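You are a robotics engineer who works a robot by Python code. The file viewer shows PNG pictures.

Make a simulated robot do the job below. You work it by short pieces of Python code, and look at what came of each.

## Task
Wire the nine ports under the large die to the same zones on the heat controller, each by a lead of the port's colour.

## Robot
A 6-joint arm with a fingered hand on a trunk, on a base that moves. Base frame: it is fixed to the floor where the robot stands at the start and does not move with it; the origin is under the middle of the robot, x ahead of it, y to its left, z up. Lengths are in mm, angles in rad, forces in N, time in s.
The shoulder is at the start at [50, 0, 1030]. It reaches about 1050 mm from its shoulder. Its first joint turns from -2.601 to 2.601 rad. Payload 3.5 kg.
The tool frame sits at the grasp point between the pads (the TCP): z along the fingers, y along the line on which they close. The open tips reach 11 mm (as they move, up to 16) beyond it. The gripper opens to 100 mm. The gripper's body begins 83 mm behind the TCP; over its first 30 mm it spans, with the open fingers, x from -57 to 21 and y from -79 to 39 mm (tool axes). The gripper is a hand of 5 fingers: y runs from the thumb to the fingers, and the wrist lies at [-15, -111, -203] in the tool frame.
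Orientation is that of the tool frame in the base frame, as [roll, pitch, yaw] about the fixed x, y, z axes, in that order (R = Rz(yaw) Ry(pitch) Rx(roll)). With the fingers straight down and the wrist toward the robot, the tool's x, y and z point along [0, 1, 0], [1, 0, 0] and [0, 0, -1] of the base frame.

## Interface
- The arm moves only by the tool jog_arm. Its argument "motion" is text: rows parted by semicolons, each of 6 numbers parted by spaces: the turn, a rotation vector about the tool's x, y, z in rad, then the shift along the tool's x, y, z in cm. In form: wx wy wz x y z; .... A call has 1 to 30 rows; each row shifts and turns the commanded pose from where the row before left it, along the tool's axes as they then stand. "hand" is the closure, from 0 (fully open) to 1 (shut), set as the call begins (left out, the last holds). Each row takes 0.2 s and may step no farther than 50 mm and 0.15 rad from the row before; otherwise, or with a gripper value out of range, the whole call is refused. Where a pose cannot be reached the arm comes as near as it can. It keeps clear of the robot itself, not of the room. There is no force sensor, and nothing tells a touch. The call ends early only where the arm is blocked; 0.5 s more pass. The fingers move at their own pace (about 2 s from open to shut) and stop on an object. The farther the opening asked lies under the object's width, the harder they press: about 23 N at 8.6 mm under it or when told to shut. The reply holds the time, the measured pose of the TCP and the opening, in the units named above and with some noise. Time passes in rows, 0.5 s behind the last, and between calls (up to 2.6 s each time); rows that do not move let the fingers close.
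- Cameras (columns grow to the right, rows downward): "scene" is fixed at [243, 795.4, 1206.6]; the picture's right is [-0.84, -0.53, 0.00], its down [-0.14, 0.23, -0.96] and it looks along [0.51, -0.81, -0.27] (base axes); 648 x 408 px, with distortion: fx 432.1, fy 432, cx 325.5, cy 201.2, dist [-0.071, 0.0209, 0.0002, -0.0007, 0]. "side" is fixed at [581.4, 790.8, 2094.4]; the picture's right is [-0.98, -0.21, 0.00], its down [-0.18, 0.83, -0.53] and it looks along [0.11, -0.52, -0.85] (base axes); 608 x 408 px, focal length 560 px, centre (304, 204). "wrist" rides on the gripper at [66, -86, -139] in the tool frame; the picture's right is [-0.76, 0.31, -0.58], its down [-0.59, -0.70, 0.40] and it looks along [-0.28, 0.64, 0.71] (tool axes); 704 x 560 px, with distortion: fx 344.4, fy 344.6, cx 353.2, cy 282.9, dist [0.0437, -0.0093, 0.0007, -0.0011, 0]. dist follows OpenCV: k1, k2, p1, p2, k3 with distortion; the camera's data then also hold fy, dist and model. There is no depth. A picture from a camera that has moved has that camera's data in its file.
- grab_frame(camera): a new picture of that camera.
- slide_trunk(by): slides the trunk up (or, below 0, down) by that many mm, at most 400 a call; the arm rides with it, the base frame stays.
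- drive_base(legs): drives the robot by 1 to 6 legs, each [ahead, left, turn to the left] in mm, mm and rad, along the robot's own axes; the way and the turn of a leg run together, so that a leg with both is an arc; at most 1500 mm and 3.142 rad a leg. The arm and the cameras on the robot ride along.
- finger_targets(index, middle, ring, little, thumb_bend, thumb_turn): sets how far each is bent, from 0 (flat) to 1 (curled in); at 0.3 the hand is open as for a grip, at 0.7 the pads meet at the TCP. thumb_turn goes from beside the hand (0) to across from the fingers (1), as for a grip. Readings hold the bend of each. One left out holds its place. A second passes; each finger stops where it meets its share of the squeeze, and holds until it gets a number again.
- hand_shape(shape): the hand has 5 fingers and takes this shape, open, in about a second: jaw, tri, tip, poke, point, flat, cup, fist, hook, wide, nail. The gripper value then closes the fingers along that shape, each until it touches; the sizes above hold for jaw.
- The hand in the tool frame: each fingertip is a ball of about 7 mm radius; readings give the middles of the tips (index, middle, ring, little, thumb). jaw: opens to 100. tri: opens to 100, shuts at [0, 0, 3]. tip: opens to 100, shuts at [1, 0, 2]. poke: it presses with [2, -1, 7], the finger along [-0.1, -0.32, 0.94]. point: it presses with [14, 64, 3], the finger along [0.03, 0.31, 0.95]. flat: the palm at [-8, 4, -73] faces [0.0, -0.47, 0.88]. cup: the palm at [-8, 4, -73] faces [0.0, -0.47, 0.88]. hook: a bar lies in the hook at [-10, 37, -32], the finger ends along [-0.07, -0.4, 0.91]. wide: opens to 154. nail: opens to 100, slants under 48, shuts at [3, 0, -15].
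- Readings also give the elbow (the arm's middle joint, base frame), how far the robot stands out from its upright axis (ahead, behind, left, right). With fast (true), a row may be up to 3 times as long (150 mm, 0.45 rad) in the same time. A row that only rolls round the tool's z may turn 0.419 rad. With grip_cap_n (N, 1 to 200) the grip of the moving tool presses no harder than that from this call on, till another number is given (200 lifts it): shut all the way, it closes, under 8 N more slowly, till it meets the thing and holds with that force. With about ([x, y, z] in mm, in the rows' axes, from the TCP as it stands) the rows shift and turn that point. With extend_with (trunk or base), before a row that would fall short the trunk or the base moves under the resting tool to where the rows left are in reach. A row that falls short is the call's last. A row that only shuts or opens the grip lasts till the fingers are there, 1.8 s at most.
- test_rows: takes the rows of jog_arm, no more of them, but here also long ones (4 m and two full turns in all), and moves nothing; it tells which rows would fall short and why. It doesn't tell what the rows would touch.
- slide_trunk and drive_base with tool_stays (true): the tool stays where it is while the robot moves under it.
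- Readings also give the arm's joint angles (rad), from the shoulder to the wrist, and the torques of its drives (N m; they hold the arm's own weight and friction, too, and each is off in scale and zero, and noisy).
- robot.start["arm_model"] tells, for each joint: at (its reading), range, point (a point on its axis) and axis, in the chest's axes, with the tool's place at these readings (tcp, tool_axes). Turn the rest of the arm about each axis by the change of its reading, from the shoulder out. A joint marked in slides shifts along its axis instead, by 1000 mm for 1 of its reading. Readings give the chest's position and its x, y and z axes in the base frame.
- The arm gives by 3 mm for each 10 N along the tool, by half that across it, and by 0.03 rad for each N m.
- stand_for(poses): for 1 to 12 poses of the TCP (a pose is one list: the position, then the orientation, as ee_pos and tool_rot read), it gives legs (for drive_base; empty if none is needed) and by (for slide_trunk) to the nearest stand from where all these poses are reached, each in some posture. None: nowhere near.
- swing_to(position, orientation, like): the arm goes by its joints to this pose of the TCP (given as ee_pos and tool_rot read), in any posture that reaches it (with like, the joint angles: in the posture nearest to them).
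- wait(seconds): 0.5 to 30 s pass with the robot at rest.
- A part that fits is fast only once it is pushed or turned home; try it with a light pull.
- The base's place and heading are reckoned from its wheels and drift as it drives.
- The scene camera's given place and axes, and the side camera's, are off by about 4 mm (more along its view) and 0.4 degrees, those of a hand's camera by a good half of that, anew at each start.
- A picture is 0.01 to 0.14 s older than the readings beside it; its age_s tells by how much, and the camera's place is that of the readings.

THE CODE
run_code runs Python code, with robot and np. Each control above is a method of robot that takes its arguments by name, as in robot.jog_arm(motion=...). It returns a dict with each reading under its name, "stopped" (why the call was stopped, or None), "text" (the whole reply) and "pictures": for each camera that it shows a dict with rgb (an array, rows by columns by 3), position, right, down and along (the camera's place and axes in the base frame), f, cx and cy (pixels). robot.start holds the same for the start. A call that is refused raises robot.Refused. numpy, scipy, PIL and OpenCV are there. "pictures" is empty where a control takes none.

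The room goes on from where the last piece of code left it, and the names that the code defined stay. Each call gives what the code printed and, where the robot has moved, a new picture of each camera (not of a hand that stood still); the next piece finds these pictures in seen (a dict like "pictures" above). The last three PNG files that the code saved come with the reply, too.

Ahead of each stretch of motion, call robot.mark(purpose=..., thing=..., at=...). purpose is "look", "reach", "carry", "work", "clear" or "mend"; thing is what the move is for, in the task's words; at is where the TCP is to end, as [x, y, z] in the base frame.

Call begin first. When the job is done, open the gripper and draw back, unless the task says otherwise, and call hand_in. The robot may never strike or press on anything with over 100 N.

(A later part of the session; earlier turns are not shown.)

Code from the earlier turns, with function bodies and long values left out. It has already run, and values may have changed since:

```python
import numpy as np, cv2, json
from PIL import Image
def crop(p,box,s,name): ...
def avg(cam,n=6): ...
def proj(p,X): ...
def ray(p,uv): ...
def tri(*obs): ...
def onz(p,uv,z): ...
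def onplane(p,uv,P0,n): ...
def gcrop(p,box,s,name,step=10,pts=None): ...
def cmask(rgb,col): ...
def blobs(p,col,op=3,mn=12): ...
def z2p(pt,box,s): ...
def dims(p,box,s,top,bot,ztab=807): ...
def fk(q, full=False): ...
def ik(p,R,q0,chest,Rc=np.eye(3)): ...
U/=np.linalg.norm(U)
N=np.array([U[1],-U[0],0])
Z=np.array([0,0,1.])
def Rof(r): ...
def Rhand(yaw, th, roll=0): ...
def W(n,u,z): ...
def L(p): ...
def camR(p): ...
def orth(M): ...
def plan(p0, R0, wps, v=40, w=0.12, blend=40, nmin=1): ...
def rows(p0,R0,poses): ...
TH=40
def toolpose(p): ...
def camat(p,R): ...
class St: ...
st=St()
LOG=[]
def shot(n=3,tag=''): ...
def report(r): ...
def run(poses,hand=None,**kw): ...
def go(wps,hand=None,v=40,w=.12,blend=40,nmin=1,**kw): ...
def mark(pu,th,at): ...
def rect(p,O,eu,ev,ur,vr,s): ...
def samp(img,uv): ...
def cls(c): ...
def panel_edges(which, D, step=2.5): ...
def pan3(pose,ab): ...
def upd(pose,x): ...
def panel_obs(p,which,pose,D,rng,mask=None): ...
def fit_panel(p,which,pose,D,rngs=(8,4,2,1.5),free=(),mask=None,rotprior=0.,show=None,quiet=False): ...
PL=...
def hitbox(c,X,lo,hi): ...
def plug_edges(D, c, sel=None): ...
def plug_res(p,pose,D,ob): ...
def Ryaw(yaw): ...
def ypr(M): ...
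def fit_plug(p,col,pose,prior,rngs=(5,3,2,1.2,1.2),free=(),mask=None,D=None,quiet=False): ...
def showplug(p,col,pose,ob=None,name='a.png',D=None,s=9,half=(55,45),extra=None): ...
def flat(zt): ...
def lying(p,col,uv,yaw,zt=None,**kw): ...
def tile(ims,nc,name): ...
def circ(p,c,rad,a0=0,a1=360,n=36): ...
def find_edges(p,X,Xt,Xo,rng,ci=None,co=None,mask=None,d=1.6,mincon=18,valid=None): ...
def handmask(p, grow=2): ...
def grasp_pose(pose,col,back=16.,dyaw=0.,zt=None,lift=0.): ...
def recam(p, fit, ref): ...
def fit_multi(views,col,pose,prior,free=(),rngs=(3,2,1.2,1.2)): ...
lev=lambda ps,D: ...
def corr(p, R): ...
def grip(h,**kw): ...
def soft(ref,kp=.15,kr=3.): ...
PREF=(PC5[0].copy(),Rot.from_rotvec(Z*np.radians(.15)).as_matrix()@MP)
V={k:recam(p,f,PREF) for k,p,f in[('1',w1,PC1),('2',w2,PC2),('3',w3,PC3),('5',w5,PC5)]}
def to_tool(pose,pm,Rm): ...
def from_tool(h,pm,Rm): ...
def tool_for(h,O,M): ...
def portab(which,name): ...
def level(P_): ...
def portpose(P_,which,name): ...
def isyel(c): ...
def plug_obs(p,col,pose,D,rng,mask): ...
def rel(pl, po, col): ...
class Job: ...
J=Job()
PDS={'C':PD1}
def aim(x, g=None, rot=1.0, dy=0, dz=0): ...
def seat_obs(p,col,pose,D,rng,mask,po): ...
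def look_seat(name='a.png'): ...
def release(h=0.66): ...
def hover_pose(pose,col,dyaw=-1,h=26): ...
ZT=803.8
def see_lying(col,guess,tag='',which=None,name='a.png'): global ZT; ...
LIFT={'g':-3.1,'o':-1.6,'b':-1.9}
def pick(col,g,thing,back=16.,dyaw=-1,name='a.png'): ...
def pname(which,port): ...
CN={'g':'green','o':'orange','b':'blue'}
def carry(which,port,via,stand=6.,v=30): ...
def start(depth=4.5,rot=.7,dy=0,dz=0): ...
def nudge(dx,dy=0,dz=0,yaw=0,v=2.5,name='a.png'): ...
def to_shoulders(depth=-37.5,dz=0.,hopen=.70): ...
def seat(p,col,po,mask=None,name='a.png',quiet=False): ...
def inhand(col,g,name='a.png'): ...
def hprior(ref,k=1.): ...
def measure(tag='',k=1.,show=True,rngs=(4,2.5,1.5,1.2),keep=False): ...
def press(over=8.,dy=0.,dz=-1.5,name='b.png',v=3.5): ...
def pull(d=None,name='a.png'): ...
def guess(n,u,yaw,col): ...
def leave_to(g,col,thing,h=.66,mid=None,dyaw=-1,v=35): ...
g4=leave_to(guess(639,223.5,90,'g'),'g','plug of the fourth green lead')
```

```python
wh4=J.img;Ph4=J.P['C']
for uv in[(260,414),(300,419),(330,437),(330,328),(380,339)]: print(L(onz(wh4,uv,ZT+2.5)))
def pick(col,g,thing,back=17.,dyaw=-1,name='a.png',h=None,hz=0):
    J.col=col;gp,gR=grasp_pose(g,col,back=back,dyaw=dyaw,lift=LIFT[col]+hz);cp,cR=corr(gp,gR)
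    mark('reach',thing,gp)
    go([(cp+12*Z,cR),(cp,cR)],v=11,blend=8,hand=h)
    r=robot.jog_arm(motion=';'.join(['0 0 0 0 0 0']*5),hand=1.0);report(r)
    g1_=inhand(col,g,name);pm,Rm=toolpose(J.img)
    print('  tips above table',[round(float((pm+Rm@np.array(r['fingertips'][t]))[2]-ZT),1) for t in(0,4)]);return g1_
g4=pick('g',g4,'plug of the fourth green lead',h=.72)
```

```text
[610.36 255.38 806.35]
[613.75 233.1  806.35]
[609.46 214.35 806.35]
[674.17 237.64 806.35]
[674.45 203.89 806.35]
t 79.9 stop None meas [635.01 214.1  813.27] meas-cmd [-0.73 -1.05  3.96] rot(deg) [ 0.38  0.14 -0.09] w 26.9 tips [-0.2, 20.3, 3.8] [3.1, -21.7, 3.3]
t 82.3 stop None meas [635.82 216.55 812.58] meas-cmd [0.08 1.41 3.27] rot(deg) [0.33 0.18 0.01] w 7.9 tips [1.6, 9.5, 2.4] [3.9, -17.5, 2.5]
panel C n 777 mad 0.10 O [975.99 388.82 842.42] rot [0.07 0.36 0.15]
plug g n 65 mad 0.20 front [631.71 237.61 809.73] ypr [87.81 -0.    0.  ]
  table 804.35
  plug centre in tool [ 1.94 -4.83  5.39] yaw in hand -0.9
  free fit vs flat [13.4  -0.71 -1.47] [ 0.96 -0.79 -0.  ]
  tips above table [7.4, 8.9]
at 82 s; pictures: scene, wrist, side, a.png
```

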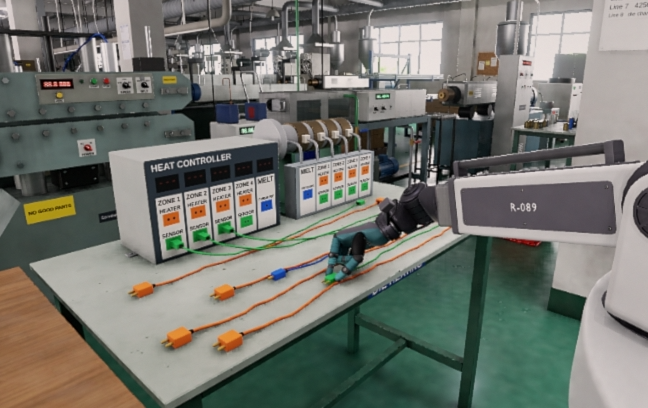

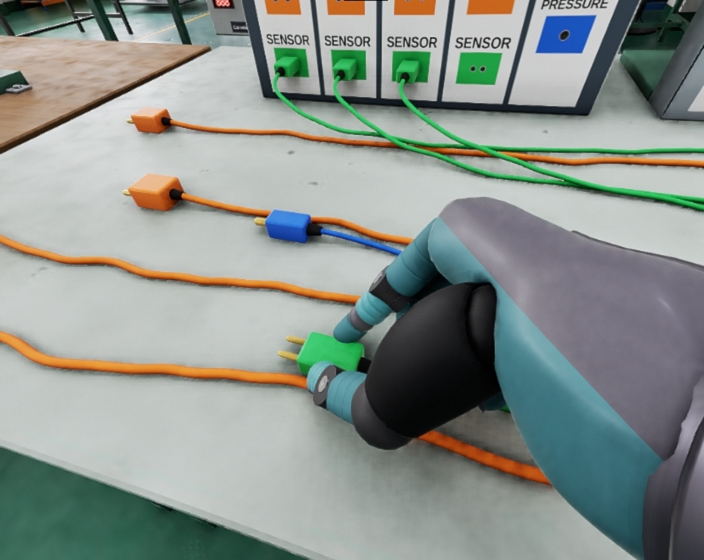

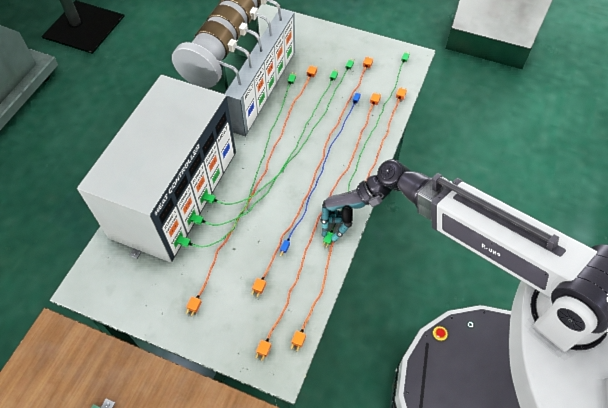

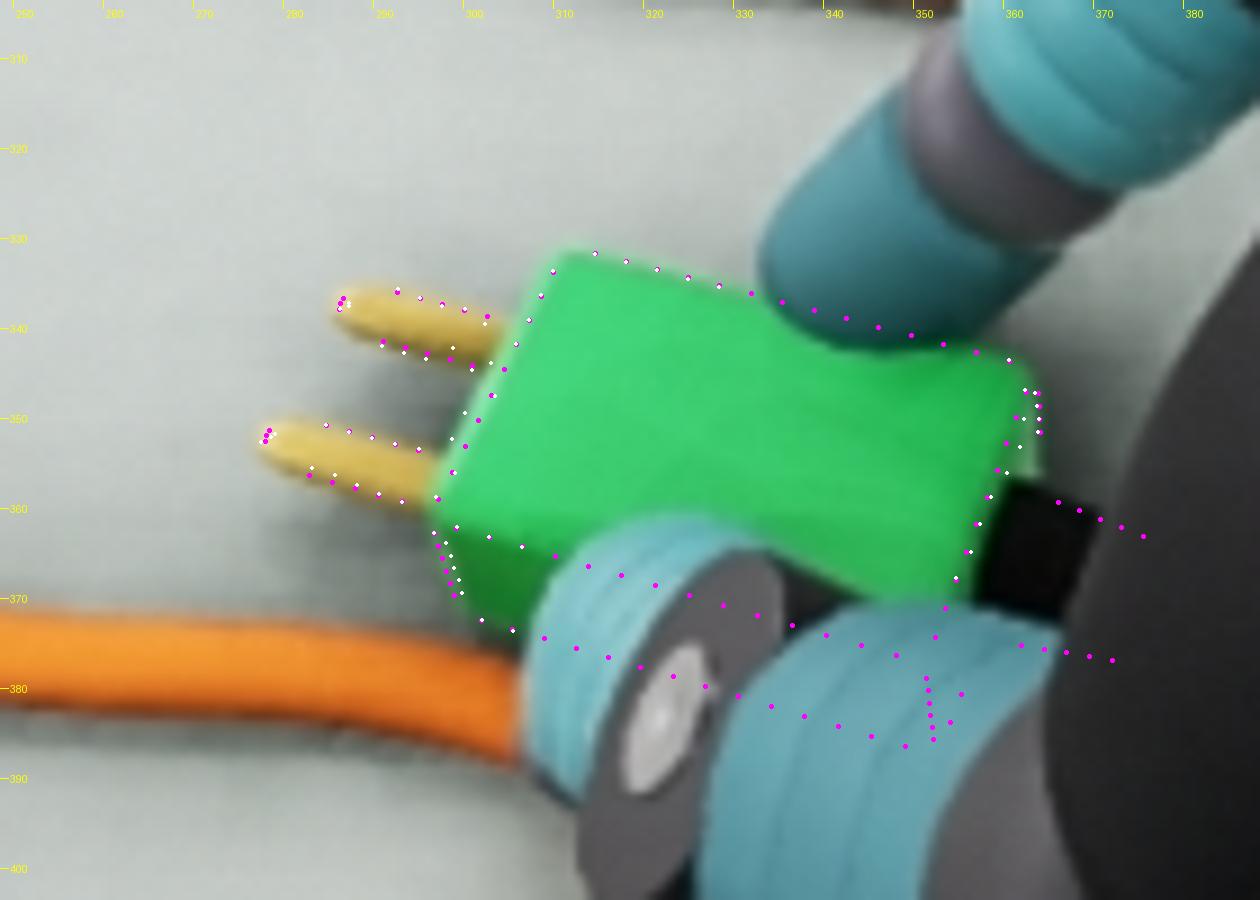

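```python
mark('carry','green plug to controller ZONE 4 SENSOR',st.pm+35*Z+8*N)
go([(st.p+35*Z+8*N,st.R)],v=15)
def air(k=.4,name='a.png'):
    p=shot(1,'air');pm,Rm=toolpose(p);e=from_tool(J.H,pm,Rm);g,_,ob=fit_plug(p,J.col,e,hprior(e,k),mask=handmask(p),rngs=(5,3,1.5,1.2),quiet=True)
    gf,_,_=fit_plug(p,J.col,g,soft(e,.02,1),mask=handmask(p),rngs=(1.5,1.2),quiet=True)
    print('  moved in hand',*rel(g,e,J.col),'| free',*rel(gf,e,J.col));showplug(p,J.col,g,ob,half=(70,50),name=name);return to_tool(g,pm,Rm)
Hn=air()
```

```text
t 83.6 stop None meas [644.89 217.08 845.99] meas-cmd [1.15 1.94 1.69] rot(deg) [ 0.23 -0.07 -0.05] w 8.0 tips [1.6, 9.5, 2.4] [0.7, -16.7, 2.9]
  moved in hand [12.18  1.01 -2.74] [ 3.88  1.22 -2.69] | free [12.6   0.51 -3.7 ] [ 4.21  0.75 -3.84]
at 84 s; pictures: scene, wrist, side, a.png
```

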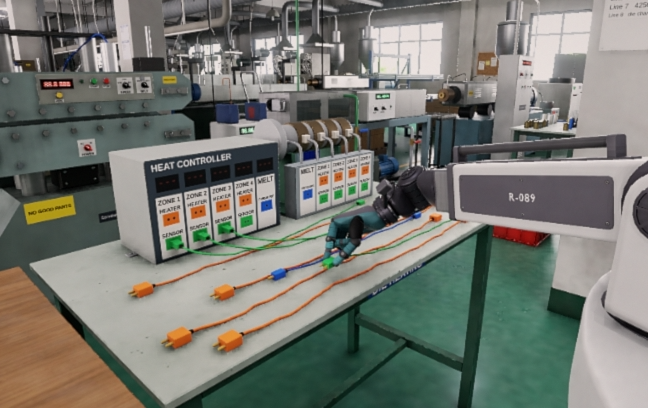

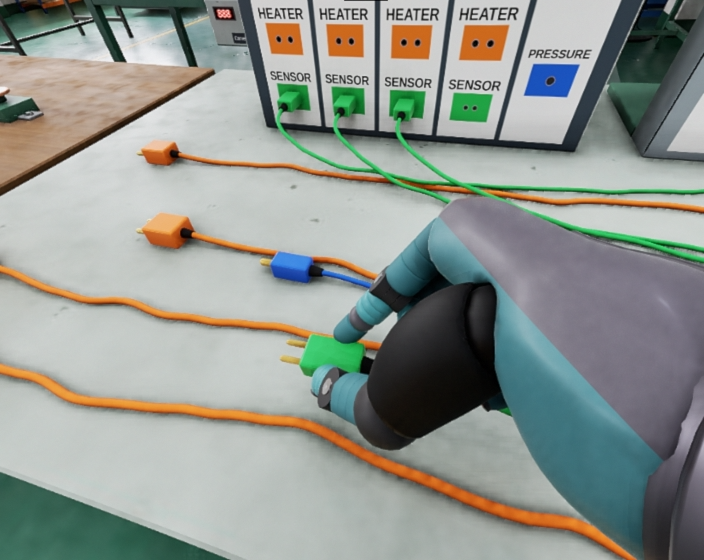

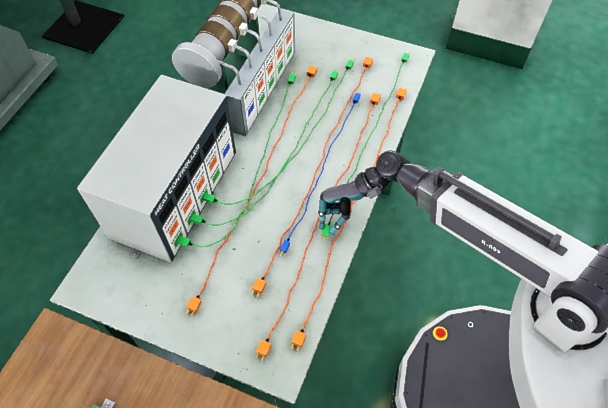

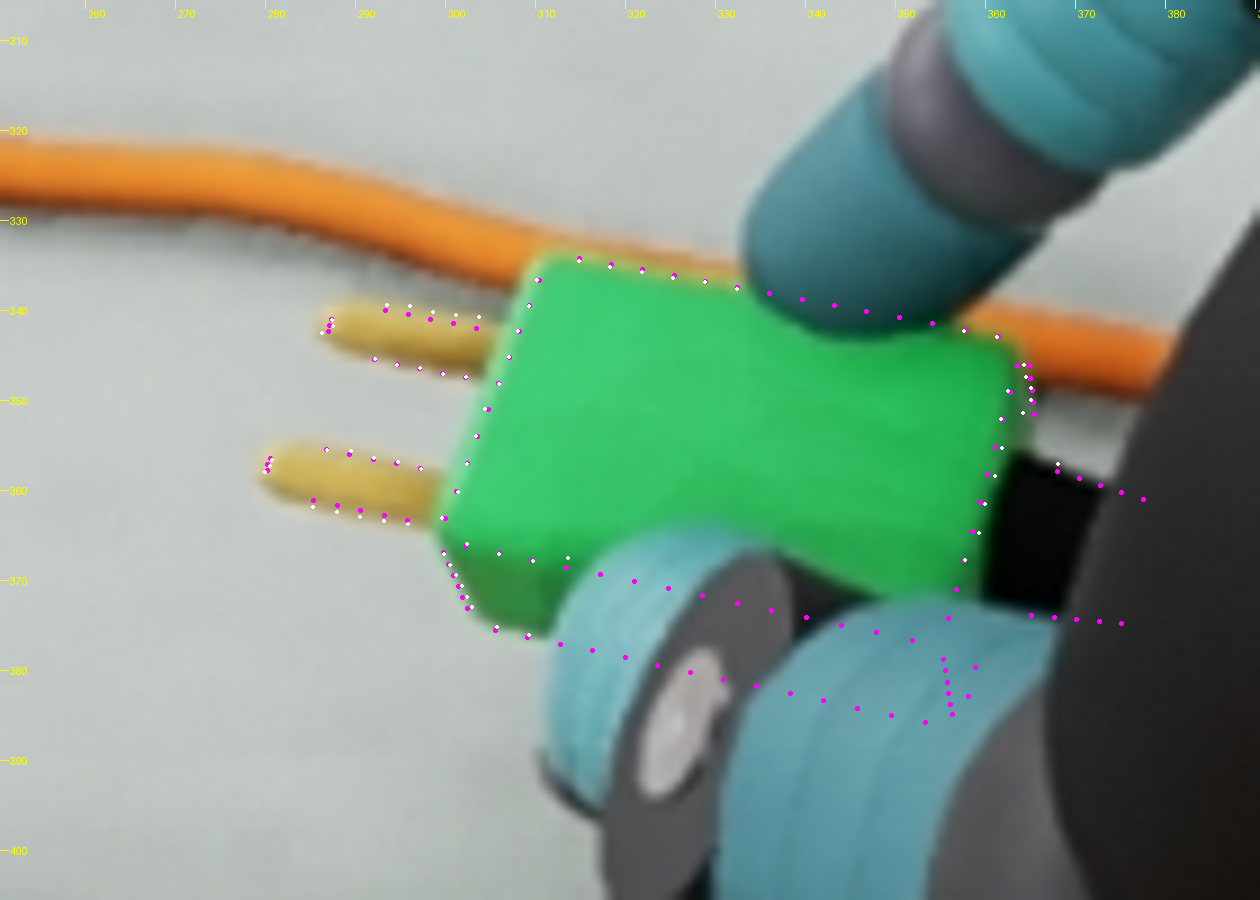

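```python
J.H=(Hn[0]+.5*Hn[1][:,2],Hn[1])
carry('C','S4',lambda tp,tR:[(W(720,200,935),Rhand(65,TH)),(W(880,180,925),Rhand(15,TH)),(tp-14*N+10*Z,tR)],stand=7,v=35)
```

```text
t 87.7 stop None meas [936.9  174.68 846.23] meas-cmd [-0.46  1.78  0.74] rot(deg) [-0.01  0.11  0.31] w 7.2 tips [1.6, 9.5, 2.4] [0.1, -17.0, 3.0]
panel C n 665 mad 0.10 O [977.46 388.46 844.19] rot [ 0.17 -0.14  0.18]
  tip [-7.63  0.91 -1.42] ypr [ 0.77 -0.14 -0.84] | free [-7.54  0.78 -1.61] [ 1.01 -0.67 -1.34] | carried [-7.77  0.41 -1.56] n 69
at 88 s; pictures: scene, wrist, side, a.png
```

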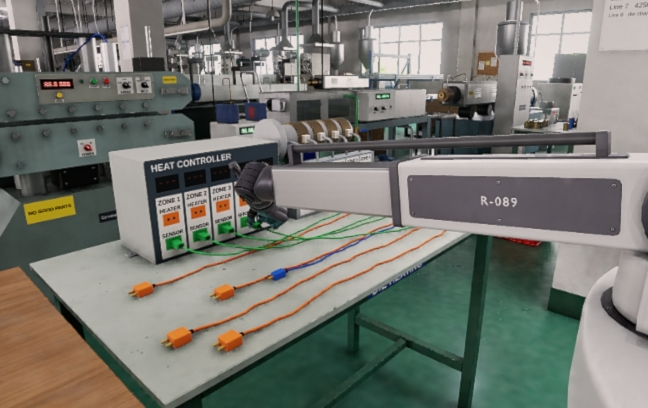

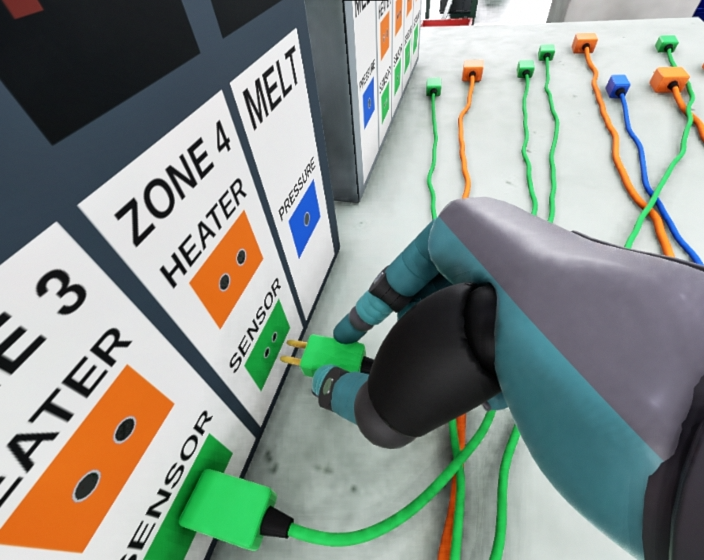

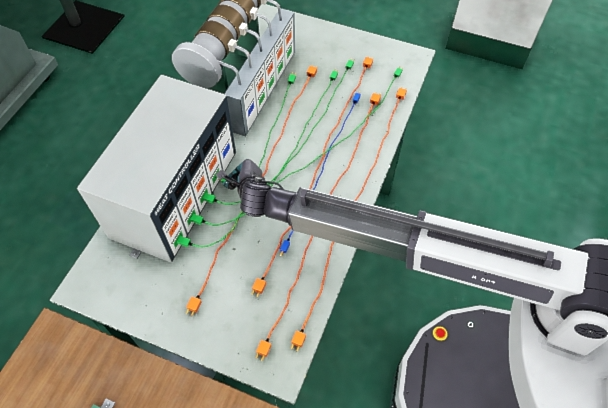

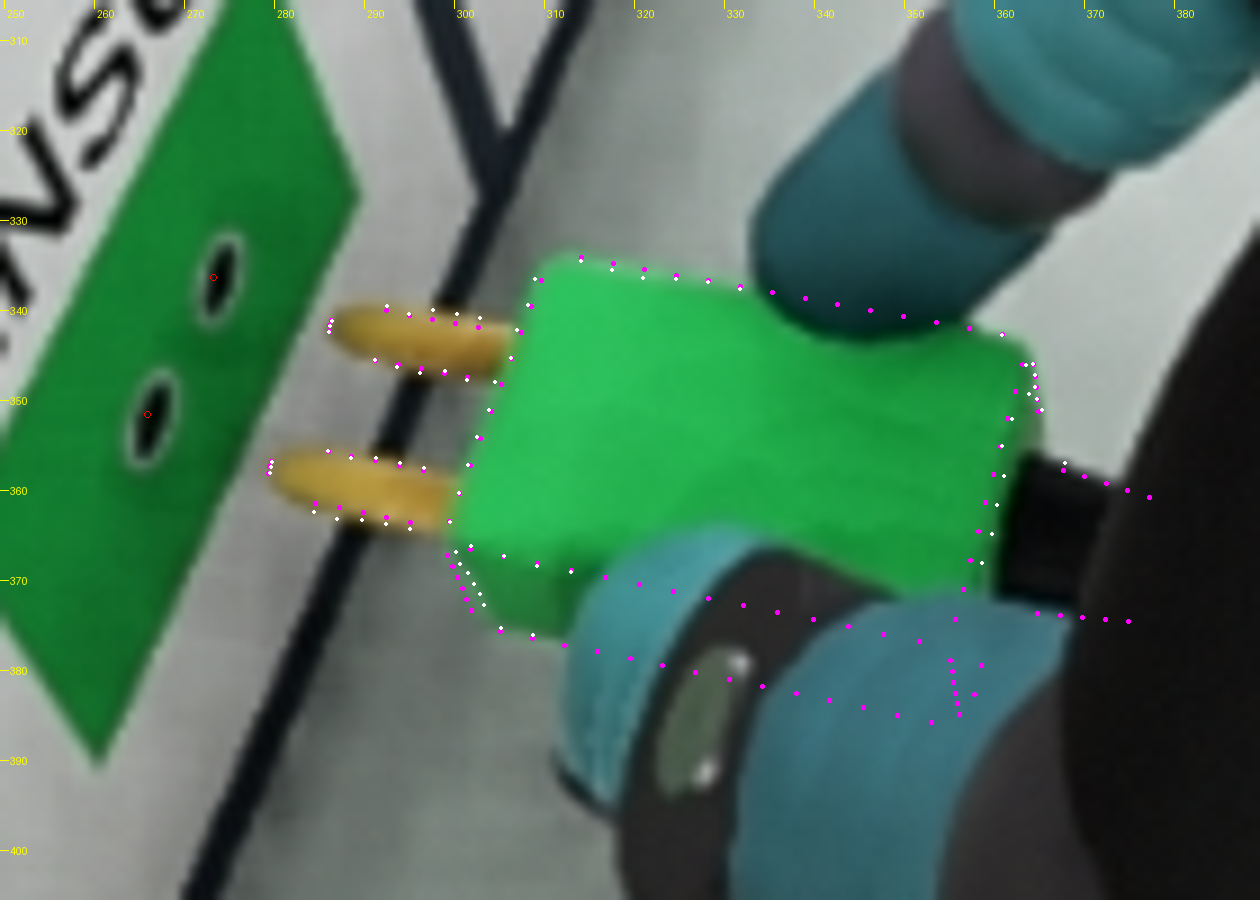

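```python
def lineup(x=-2.,rot=.7,dy=0,dz=0):
    tp,tR=aim(x,rot=rot,dy=dy,dz=dz);mark('carry',CN[J.col]+' plug to '+pname(J.which,J.port),tp+st.pm-st.p);go([(tp,tR)],v=4);return measure()
lineup(-1.8,dz=-.3)
```

```text
t 88.5 stop None meas [942.85 173.22 849.28] meas-cmd [-0.3   0.95  2.64] rot(deg) [-0.06  0.17 -0.11] w 7.3 tips [1.6, 9.5, 2.4] [1.8, -17.2, 2.1]
panel C n 645 mad 0.09 O [977.62 387.95 844.77] rot [ 0.11 -0.07  0.07]
  tip [-0.82 -1.91  1.16] ypr [-2.59 -0.46  0.7 ] | free [-0.98 -1.59  1.85] [-2.6  -0.85  1.65] | carried [-1.52 -1.08  0.6 ] n 69
at 89 s; pictures: scene, wrist, side, a.png
```

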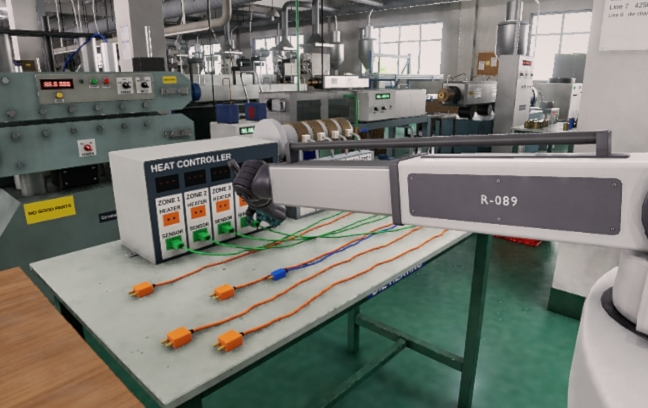

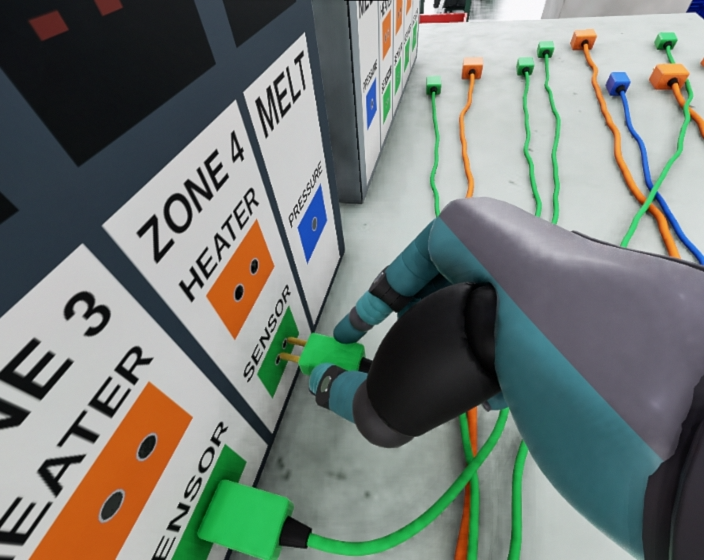

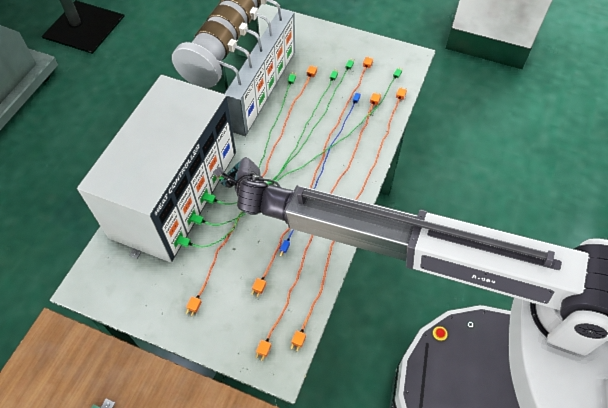

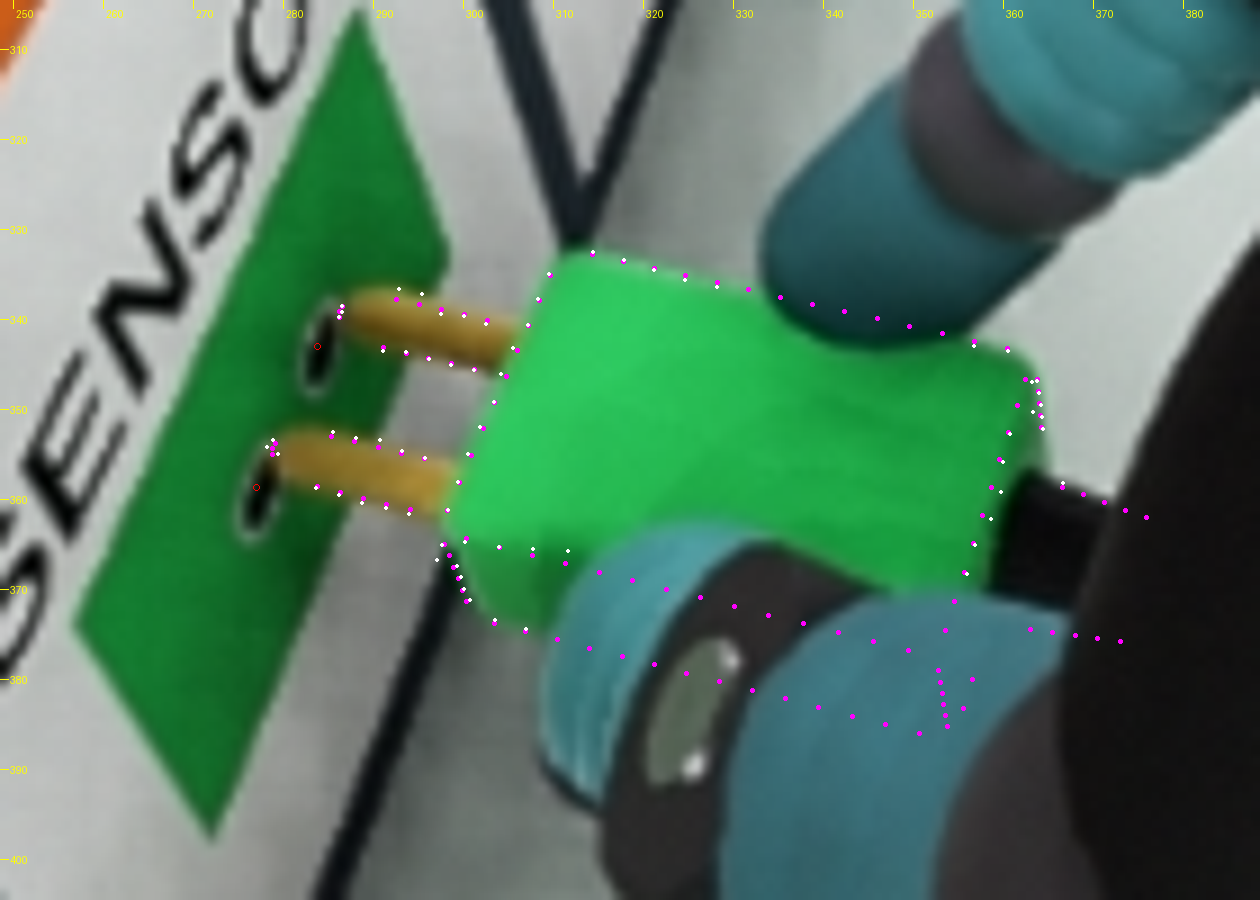

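```python
def start(depth=4.5,rot=.7,dy=0,dz=0):
    a,R=aim(max(J.t[0]-.3,min(-2.,J.t[0]+2.5)),rot=rot,dy=dy,dz=dz);b,_=aim(depth,rot=rot,dy=dy,dz=dz)
    mark('work',J.name,b+st.pm-st.p)
    n=max(2,int(np.ceil(np.linalg.norm(b-a)/3)));run([(a,R)]+[(a+(b-a)*(i+1)/n,R) for i in range(n)])
    print(st.r['joint torques']);return measure()
start(rot=0,dy=-.4,dz=.2)
```

```text
t 89.4 stop None meas [947.5  176.31 848.71] meas-cmd [-0.98  2.51  3.02] rot(deg) [-0.    0.15 -0.14] w 7.3 tips [1.6, 9.5, 2.4] [1.8, -17.2, 2.1]
[-0.39, 31.99, -1.86, -2.07, -0.81, 0.31, -0.18]
panel C n 658 mad 0.10 O [978.08 388.74 844.82] rot [ 0.19 -0.07 -0.  ]
  tip [3.47 0.35 1.15] ypr [-2.14 -1.07  1.26] | free [3.08 1.77 4.11] [-0.33 -5.16  3.97] | carried [2.95 1.21 0.27] n 59
at 89 s; pictures: scene, wrist, side, a.png
```

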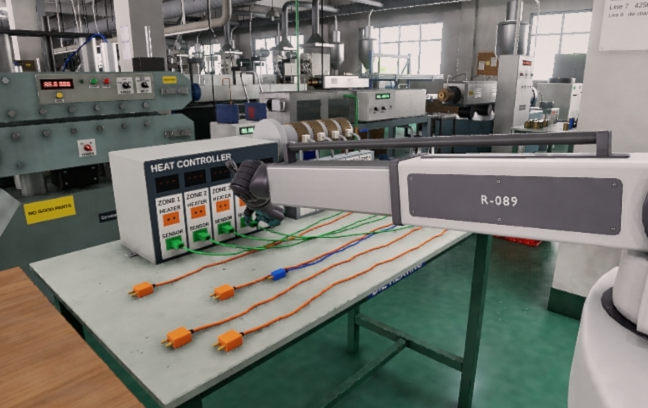

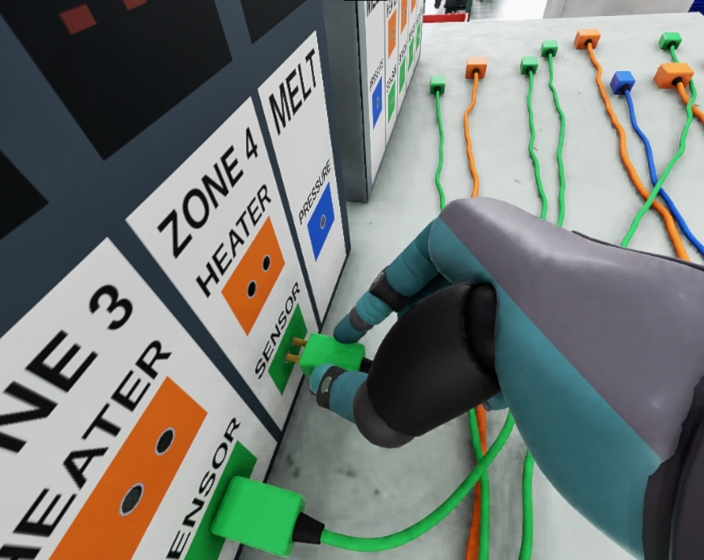

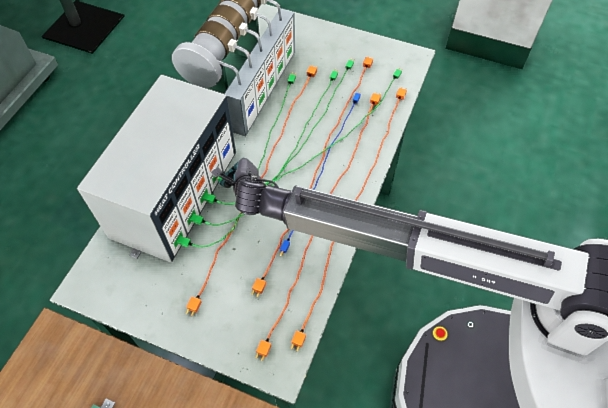

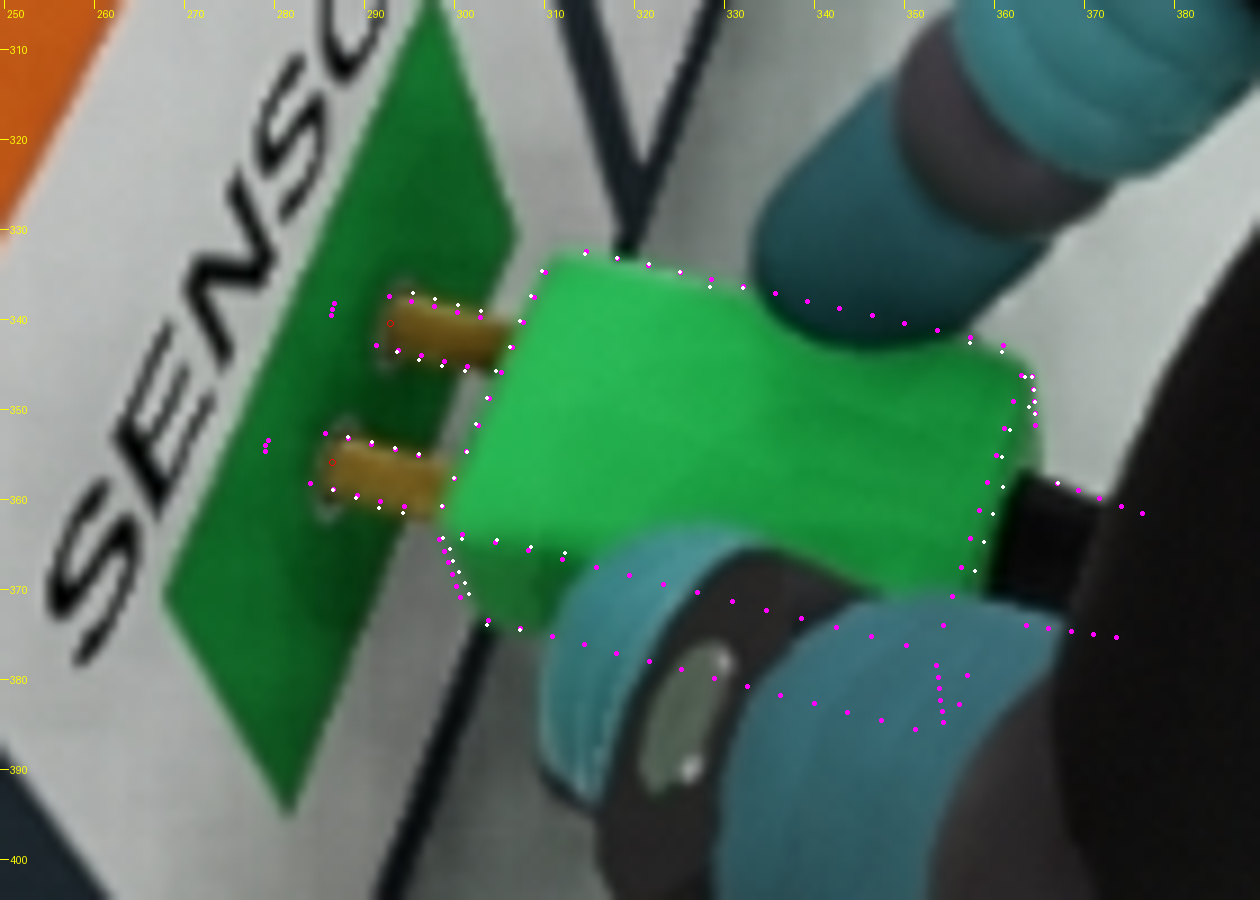

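```python
if press(dy=.5,dz=-2)<0.4: pull(10.5)
```

```text
t 91.3 stop None meas [959.79 175.18 849.7 ] meas-cmd [-6.11  0.88  5.99] rot(deg) [ 0.14  0.16 -0.1 ] w 7.1 tips [1.3, 9.5, 1.6] [-1.1, -17.4, 3.2]
  seat gap -0.20 yz [-0.09  0.03] ypr [ 0.4  -1.33  0.34] score 32
  hand depth -19.05 torques [-1.06, 30.63, -1.68, 16.32, -0.59, 1.88, -0.01]
t 92.3 stop None meas [957.13 176.13 847.89] meas-cmd [1.72 2.11 2.2 ] rot(deg) [ 0.3  -0.15 -0.  ] w 7.6 tips [1.5, 10.3, 2.0] [-0.3, -16.3, 2.6]
  seat gap 0.05 yz [ 0.03 -0.06] ypr [-0.17 -1.71 -0.12] score 32
  hand depth -20.86 torques [-0.9, 27.0, -1.48, -10.83, -0.43, -0.67, -0.48]
at 92 s; pictures: scene, wrist, side, b.png, a.png
```

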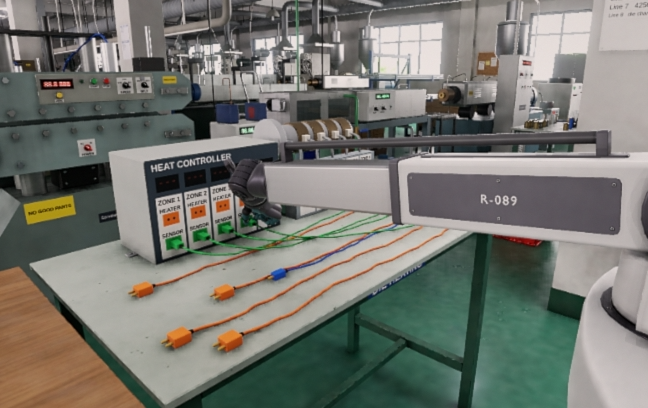

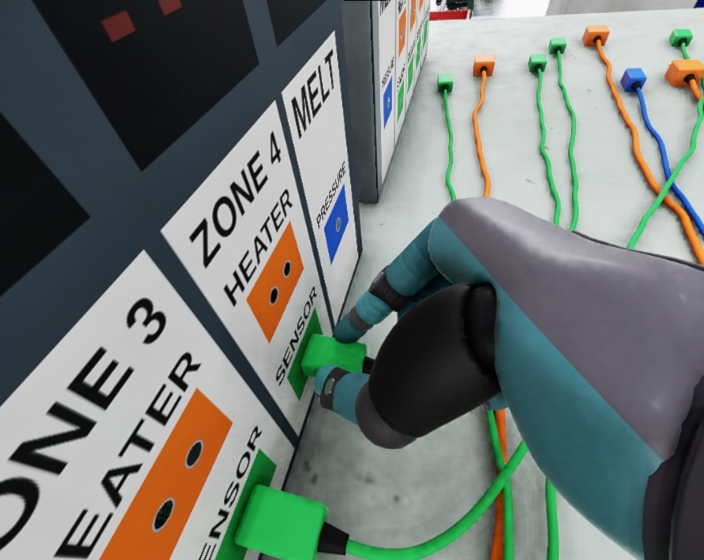

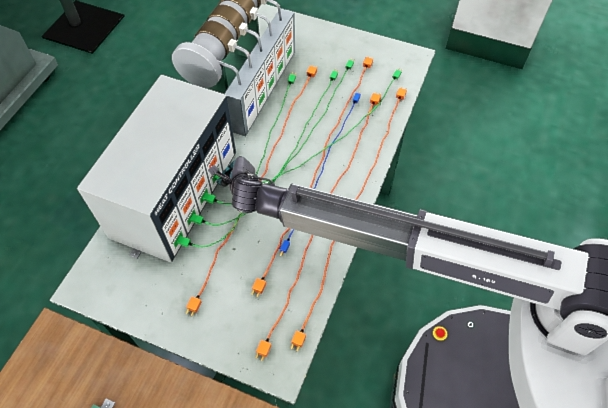

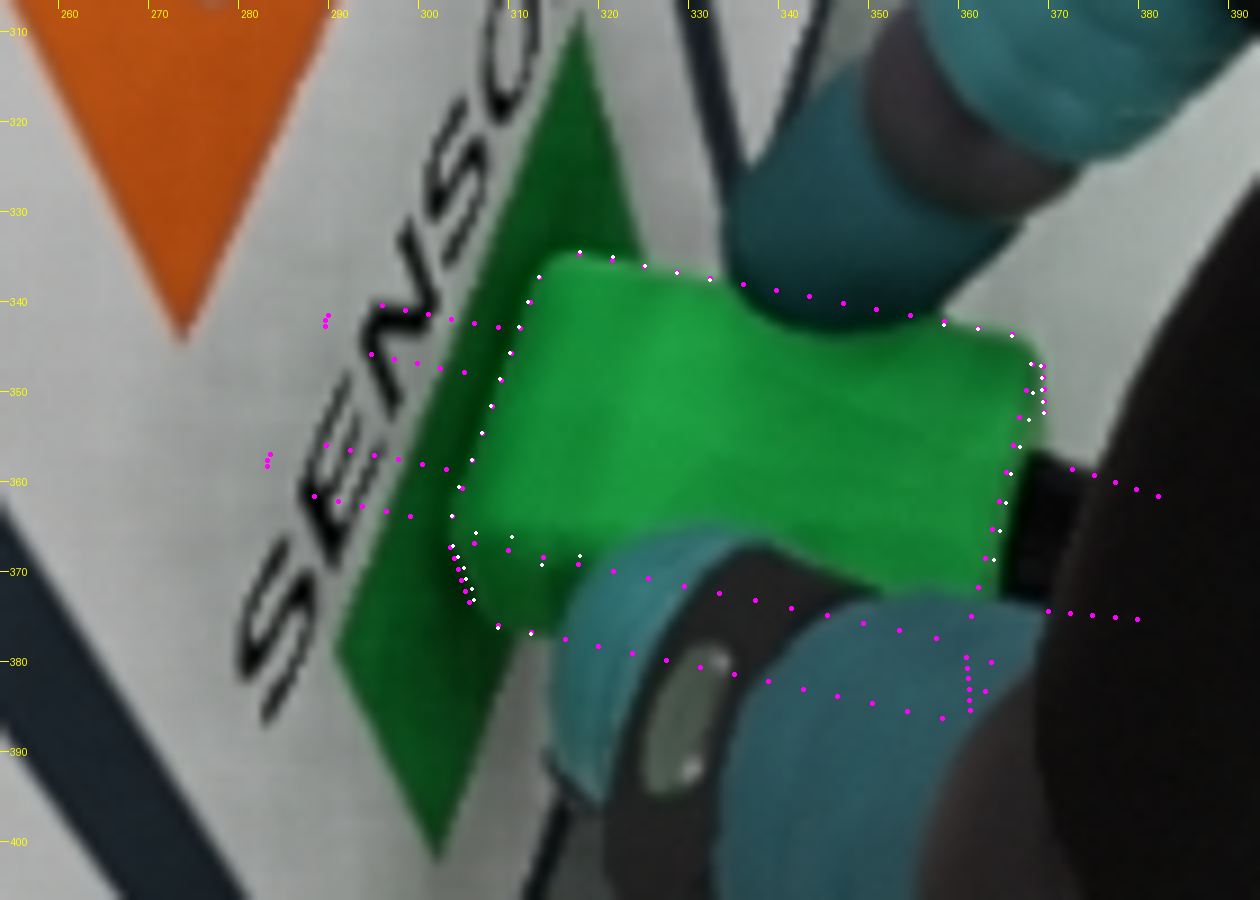

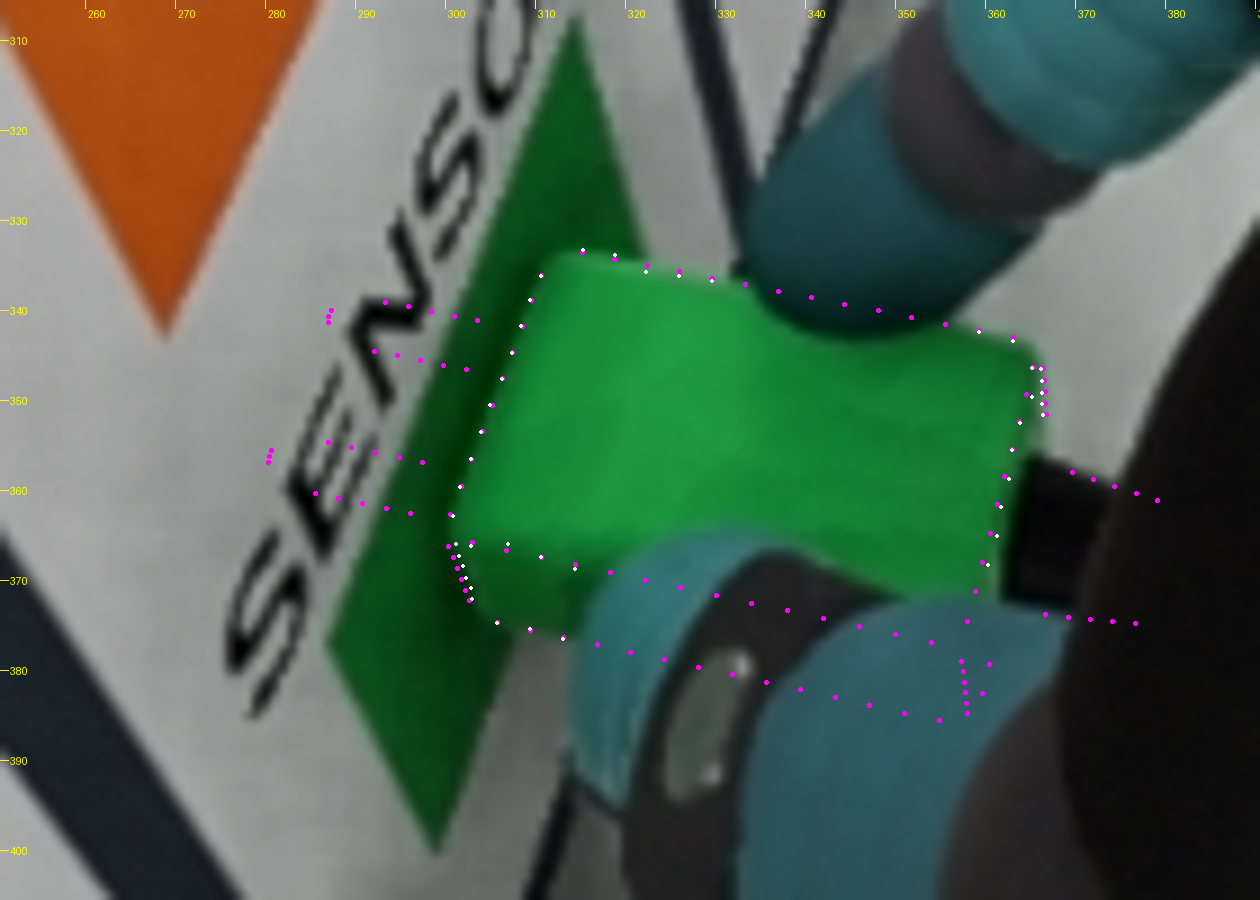

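```python
print([(i,p['tag']) for i,p in enumerate(LOG)])
def refit(p,which='C'):
    P_,_=fit_panel(p,which,PREF,PDS[which],mask=handmask(p),quiet=True);return recam(p,P_,PREF)
idx=[i for i,p in enumerate(LOG) if p['tag'] in('hover g2L','hover g3L','hover','air')];VV=[refit(LOG[i]) for i in idx];print(idx)
zt=PREF[0][2]-40
PL['b'].update(L=29.5,W=16.3,H=15.,pl=12.,pr=2.8,br0=4.8,br1=3.8);PL['o'].update(br0=4.8,br1=3.8)
o2,_,_=lying(VV[1],'o',(57,393),90,zt=zt,rngs=(8,5,3,2))
o2,Do,oo=fit_multi(VV,'o',o2,flat(zt),('L','W','H','pl','ps','pr'))
o1,_,_=lying(VV[0],'o',(170,277),90,zt=zt,rngs=(8,5,3,2))
o1,Do1,oo1=fit_multi([V['1'],V['2'],VV[0]],'o',o1,flat(zt),('L','W','H','pl','ps','pr'))
bL,_,_=lying(VV[1],'b',(241,491),90,zt=zt,rngs=(8,5,3,2))
bL,Db,ob=fit_multi(VV[1:],'b',bL,flat(zt),('L','W','H','pl','pr'))
tile([showplug(VV[0],'o',o2,oo[0],None,Do,6,(70,50)),showplug(VV[1],'o',o2,oo[1],None,Do,6,(70,50)),showplug(VV[1],'b',bL,ob[0],None,Db,6,(70,50)),showplug(VV[2],'b',bL,ob[1],None,Db,6,(70,50))],2,'a.png')
def topview(p,n0,n1,u0,u1,s=3,z=None,name='b.png'):
    im=rect(p,W(n1,u1,(ZT if z is None else z)+2.5),-U,-N,(0,u1-u0),(0,n1-n0),s)
    from PIL import ImageDraw
    I=Image.fromarray(im);D=ImageDraw.Draw(I)
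    for u in range(int(np.ceil(u0/20))*20,u1,20): D.line([((u1-u)*s,0),((u1-u)*s,8)],fill='red');D.text(((u1-u)*s+2,8),str(u),fill='red')
    for n in range(int(np.ceil(n0/20))*20,n1,20): D.line([(0,(n1-n)*s),(8,(n1-n)*s)],fill='red');D.text((10,(n1-n)*s-5),str(n),fill='red')
    if name: I.save(name)
    return I
topview(VV[2],560,980,150,620)
```

```text
[(0, 'app1'), (1, 'hover g1L'), (2, 'down g1L'), (3, 'closed g1L'), (4, 'closed g1L b'), (5, 'closed g1L c'), (6, 'closed g1L d'), (7, 'standoff CS1'), (8, ''), (9, ''), (10, ''), (11, ''), (12, ''), (13, 'seat'), (14, 'seat'), (15, 'hover g2L'), (16, 'closed'), (17, ''), (18, ''), (19, 'seat'), (20, 'seat'), (21, ''), (22, 'seat'), (23, 'seat'), (24, 'seat'), (25, 'seat'), (26, 'seat'), (27, 'hover g3L'), (28, 'closed'), (29, 'closed'), (30, 'closed'), (31, 'closed'), (32, ''), (33, ''), (34, 'seat'), (35, 'seat'), (36, 'hover'), (37, 'closed'), (38, 'air'), (39, ''), (40, ''), (41, ''), (42, 'seat'), (43, 'seat')]
[15, 27, 36, 38]
plug o n 98 mad 0.26 front [743.16 426.55 812.63] ypr [89.73 -0.    0.  ]
o [743.59 428.46 811.89] [89.27 -0.    0.  ] table 804.51 {'L': 30.14, 'W': 25.86, 'H': 14.75, 'pl': 12.77, 'ps': 6.97, 'pr': 2.36}
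plug o n 91 mad 0.23 front [867.83 530.73 812.63] ypr [91.17  0.   -0.  ]
o [868.54 531.94 812.31] [91.44 -0.   -0.  ] table 804.52 {'L': 30.21, 'W': 25.38, 'H': 15.58, 'pl': 13.32, 'ps': 7.04, 'pr': 0.9}
plug b n 95 mad 0.35 front [727.39 302.95 812.02] ypr [89.5 -0.  -0. ]
b [727.77 304.02 810.88] [89.82 -0.   -0.  ] table 804.52 {'L': 30.56, 'W': 15.9, 'H': 12.73, 'pl': 12.7, 'pr': 2.49}
at 92 s; pictures: a.png, b.png
```

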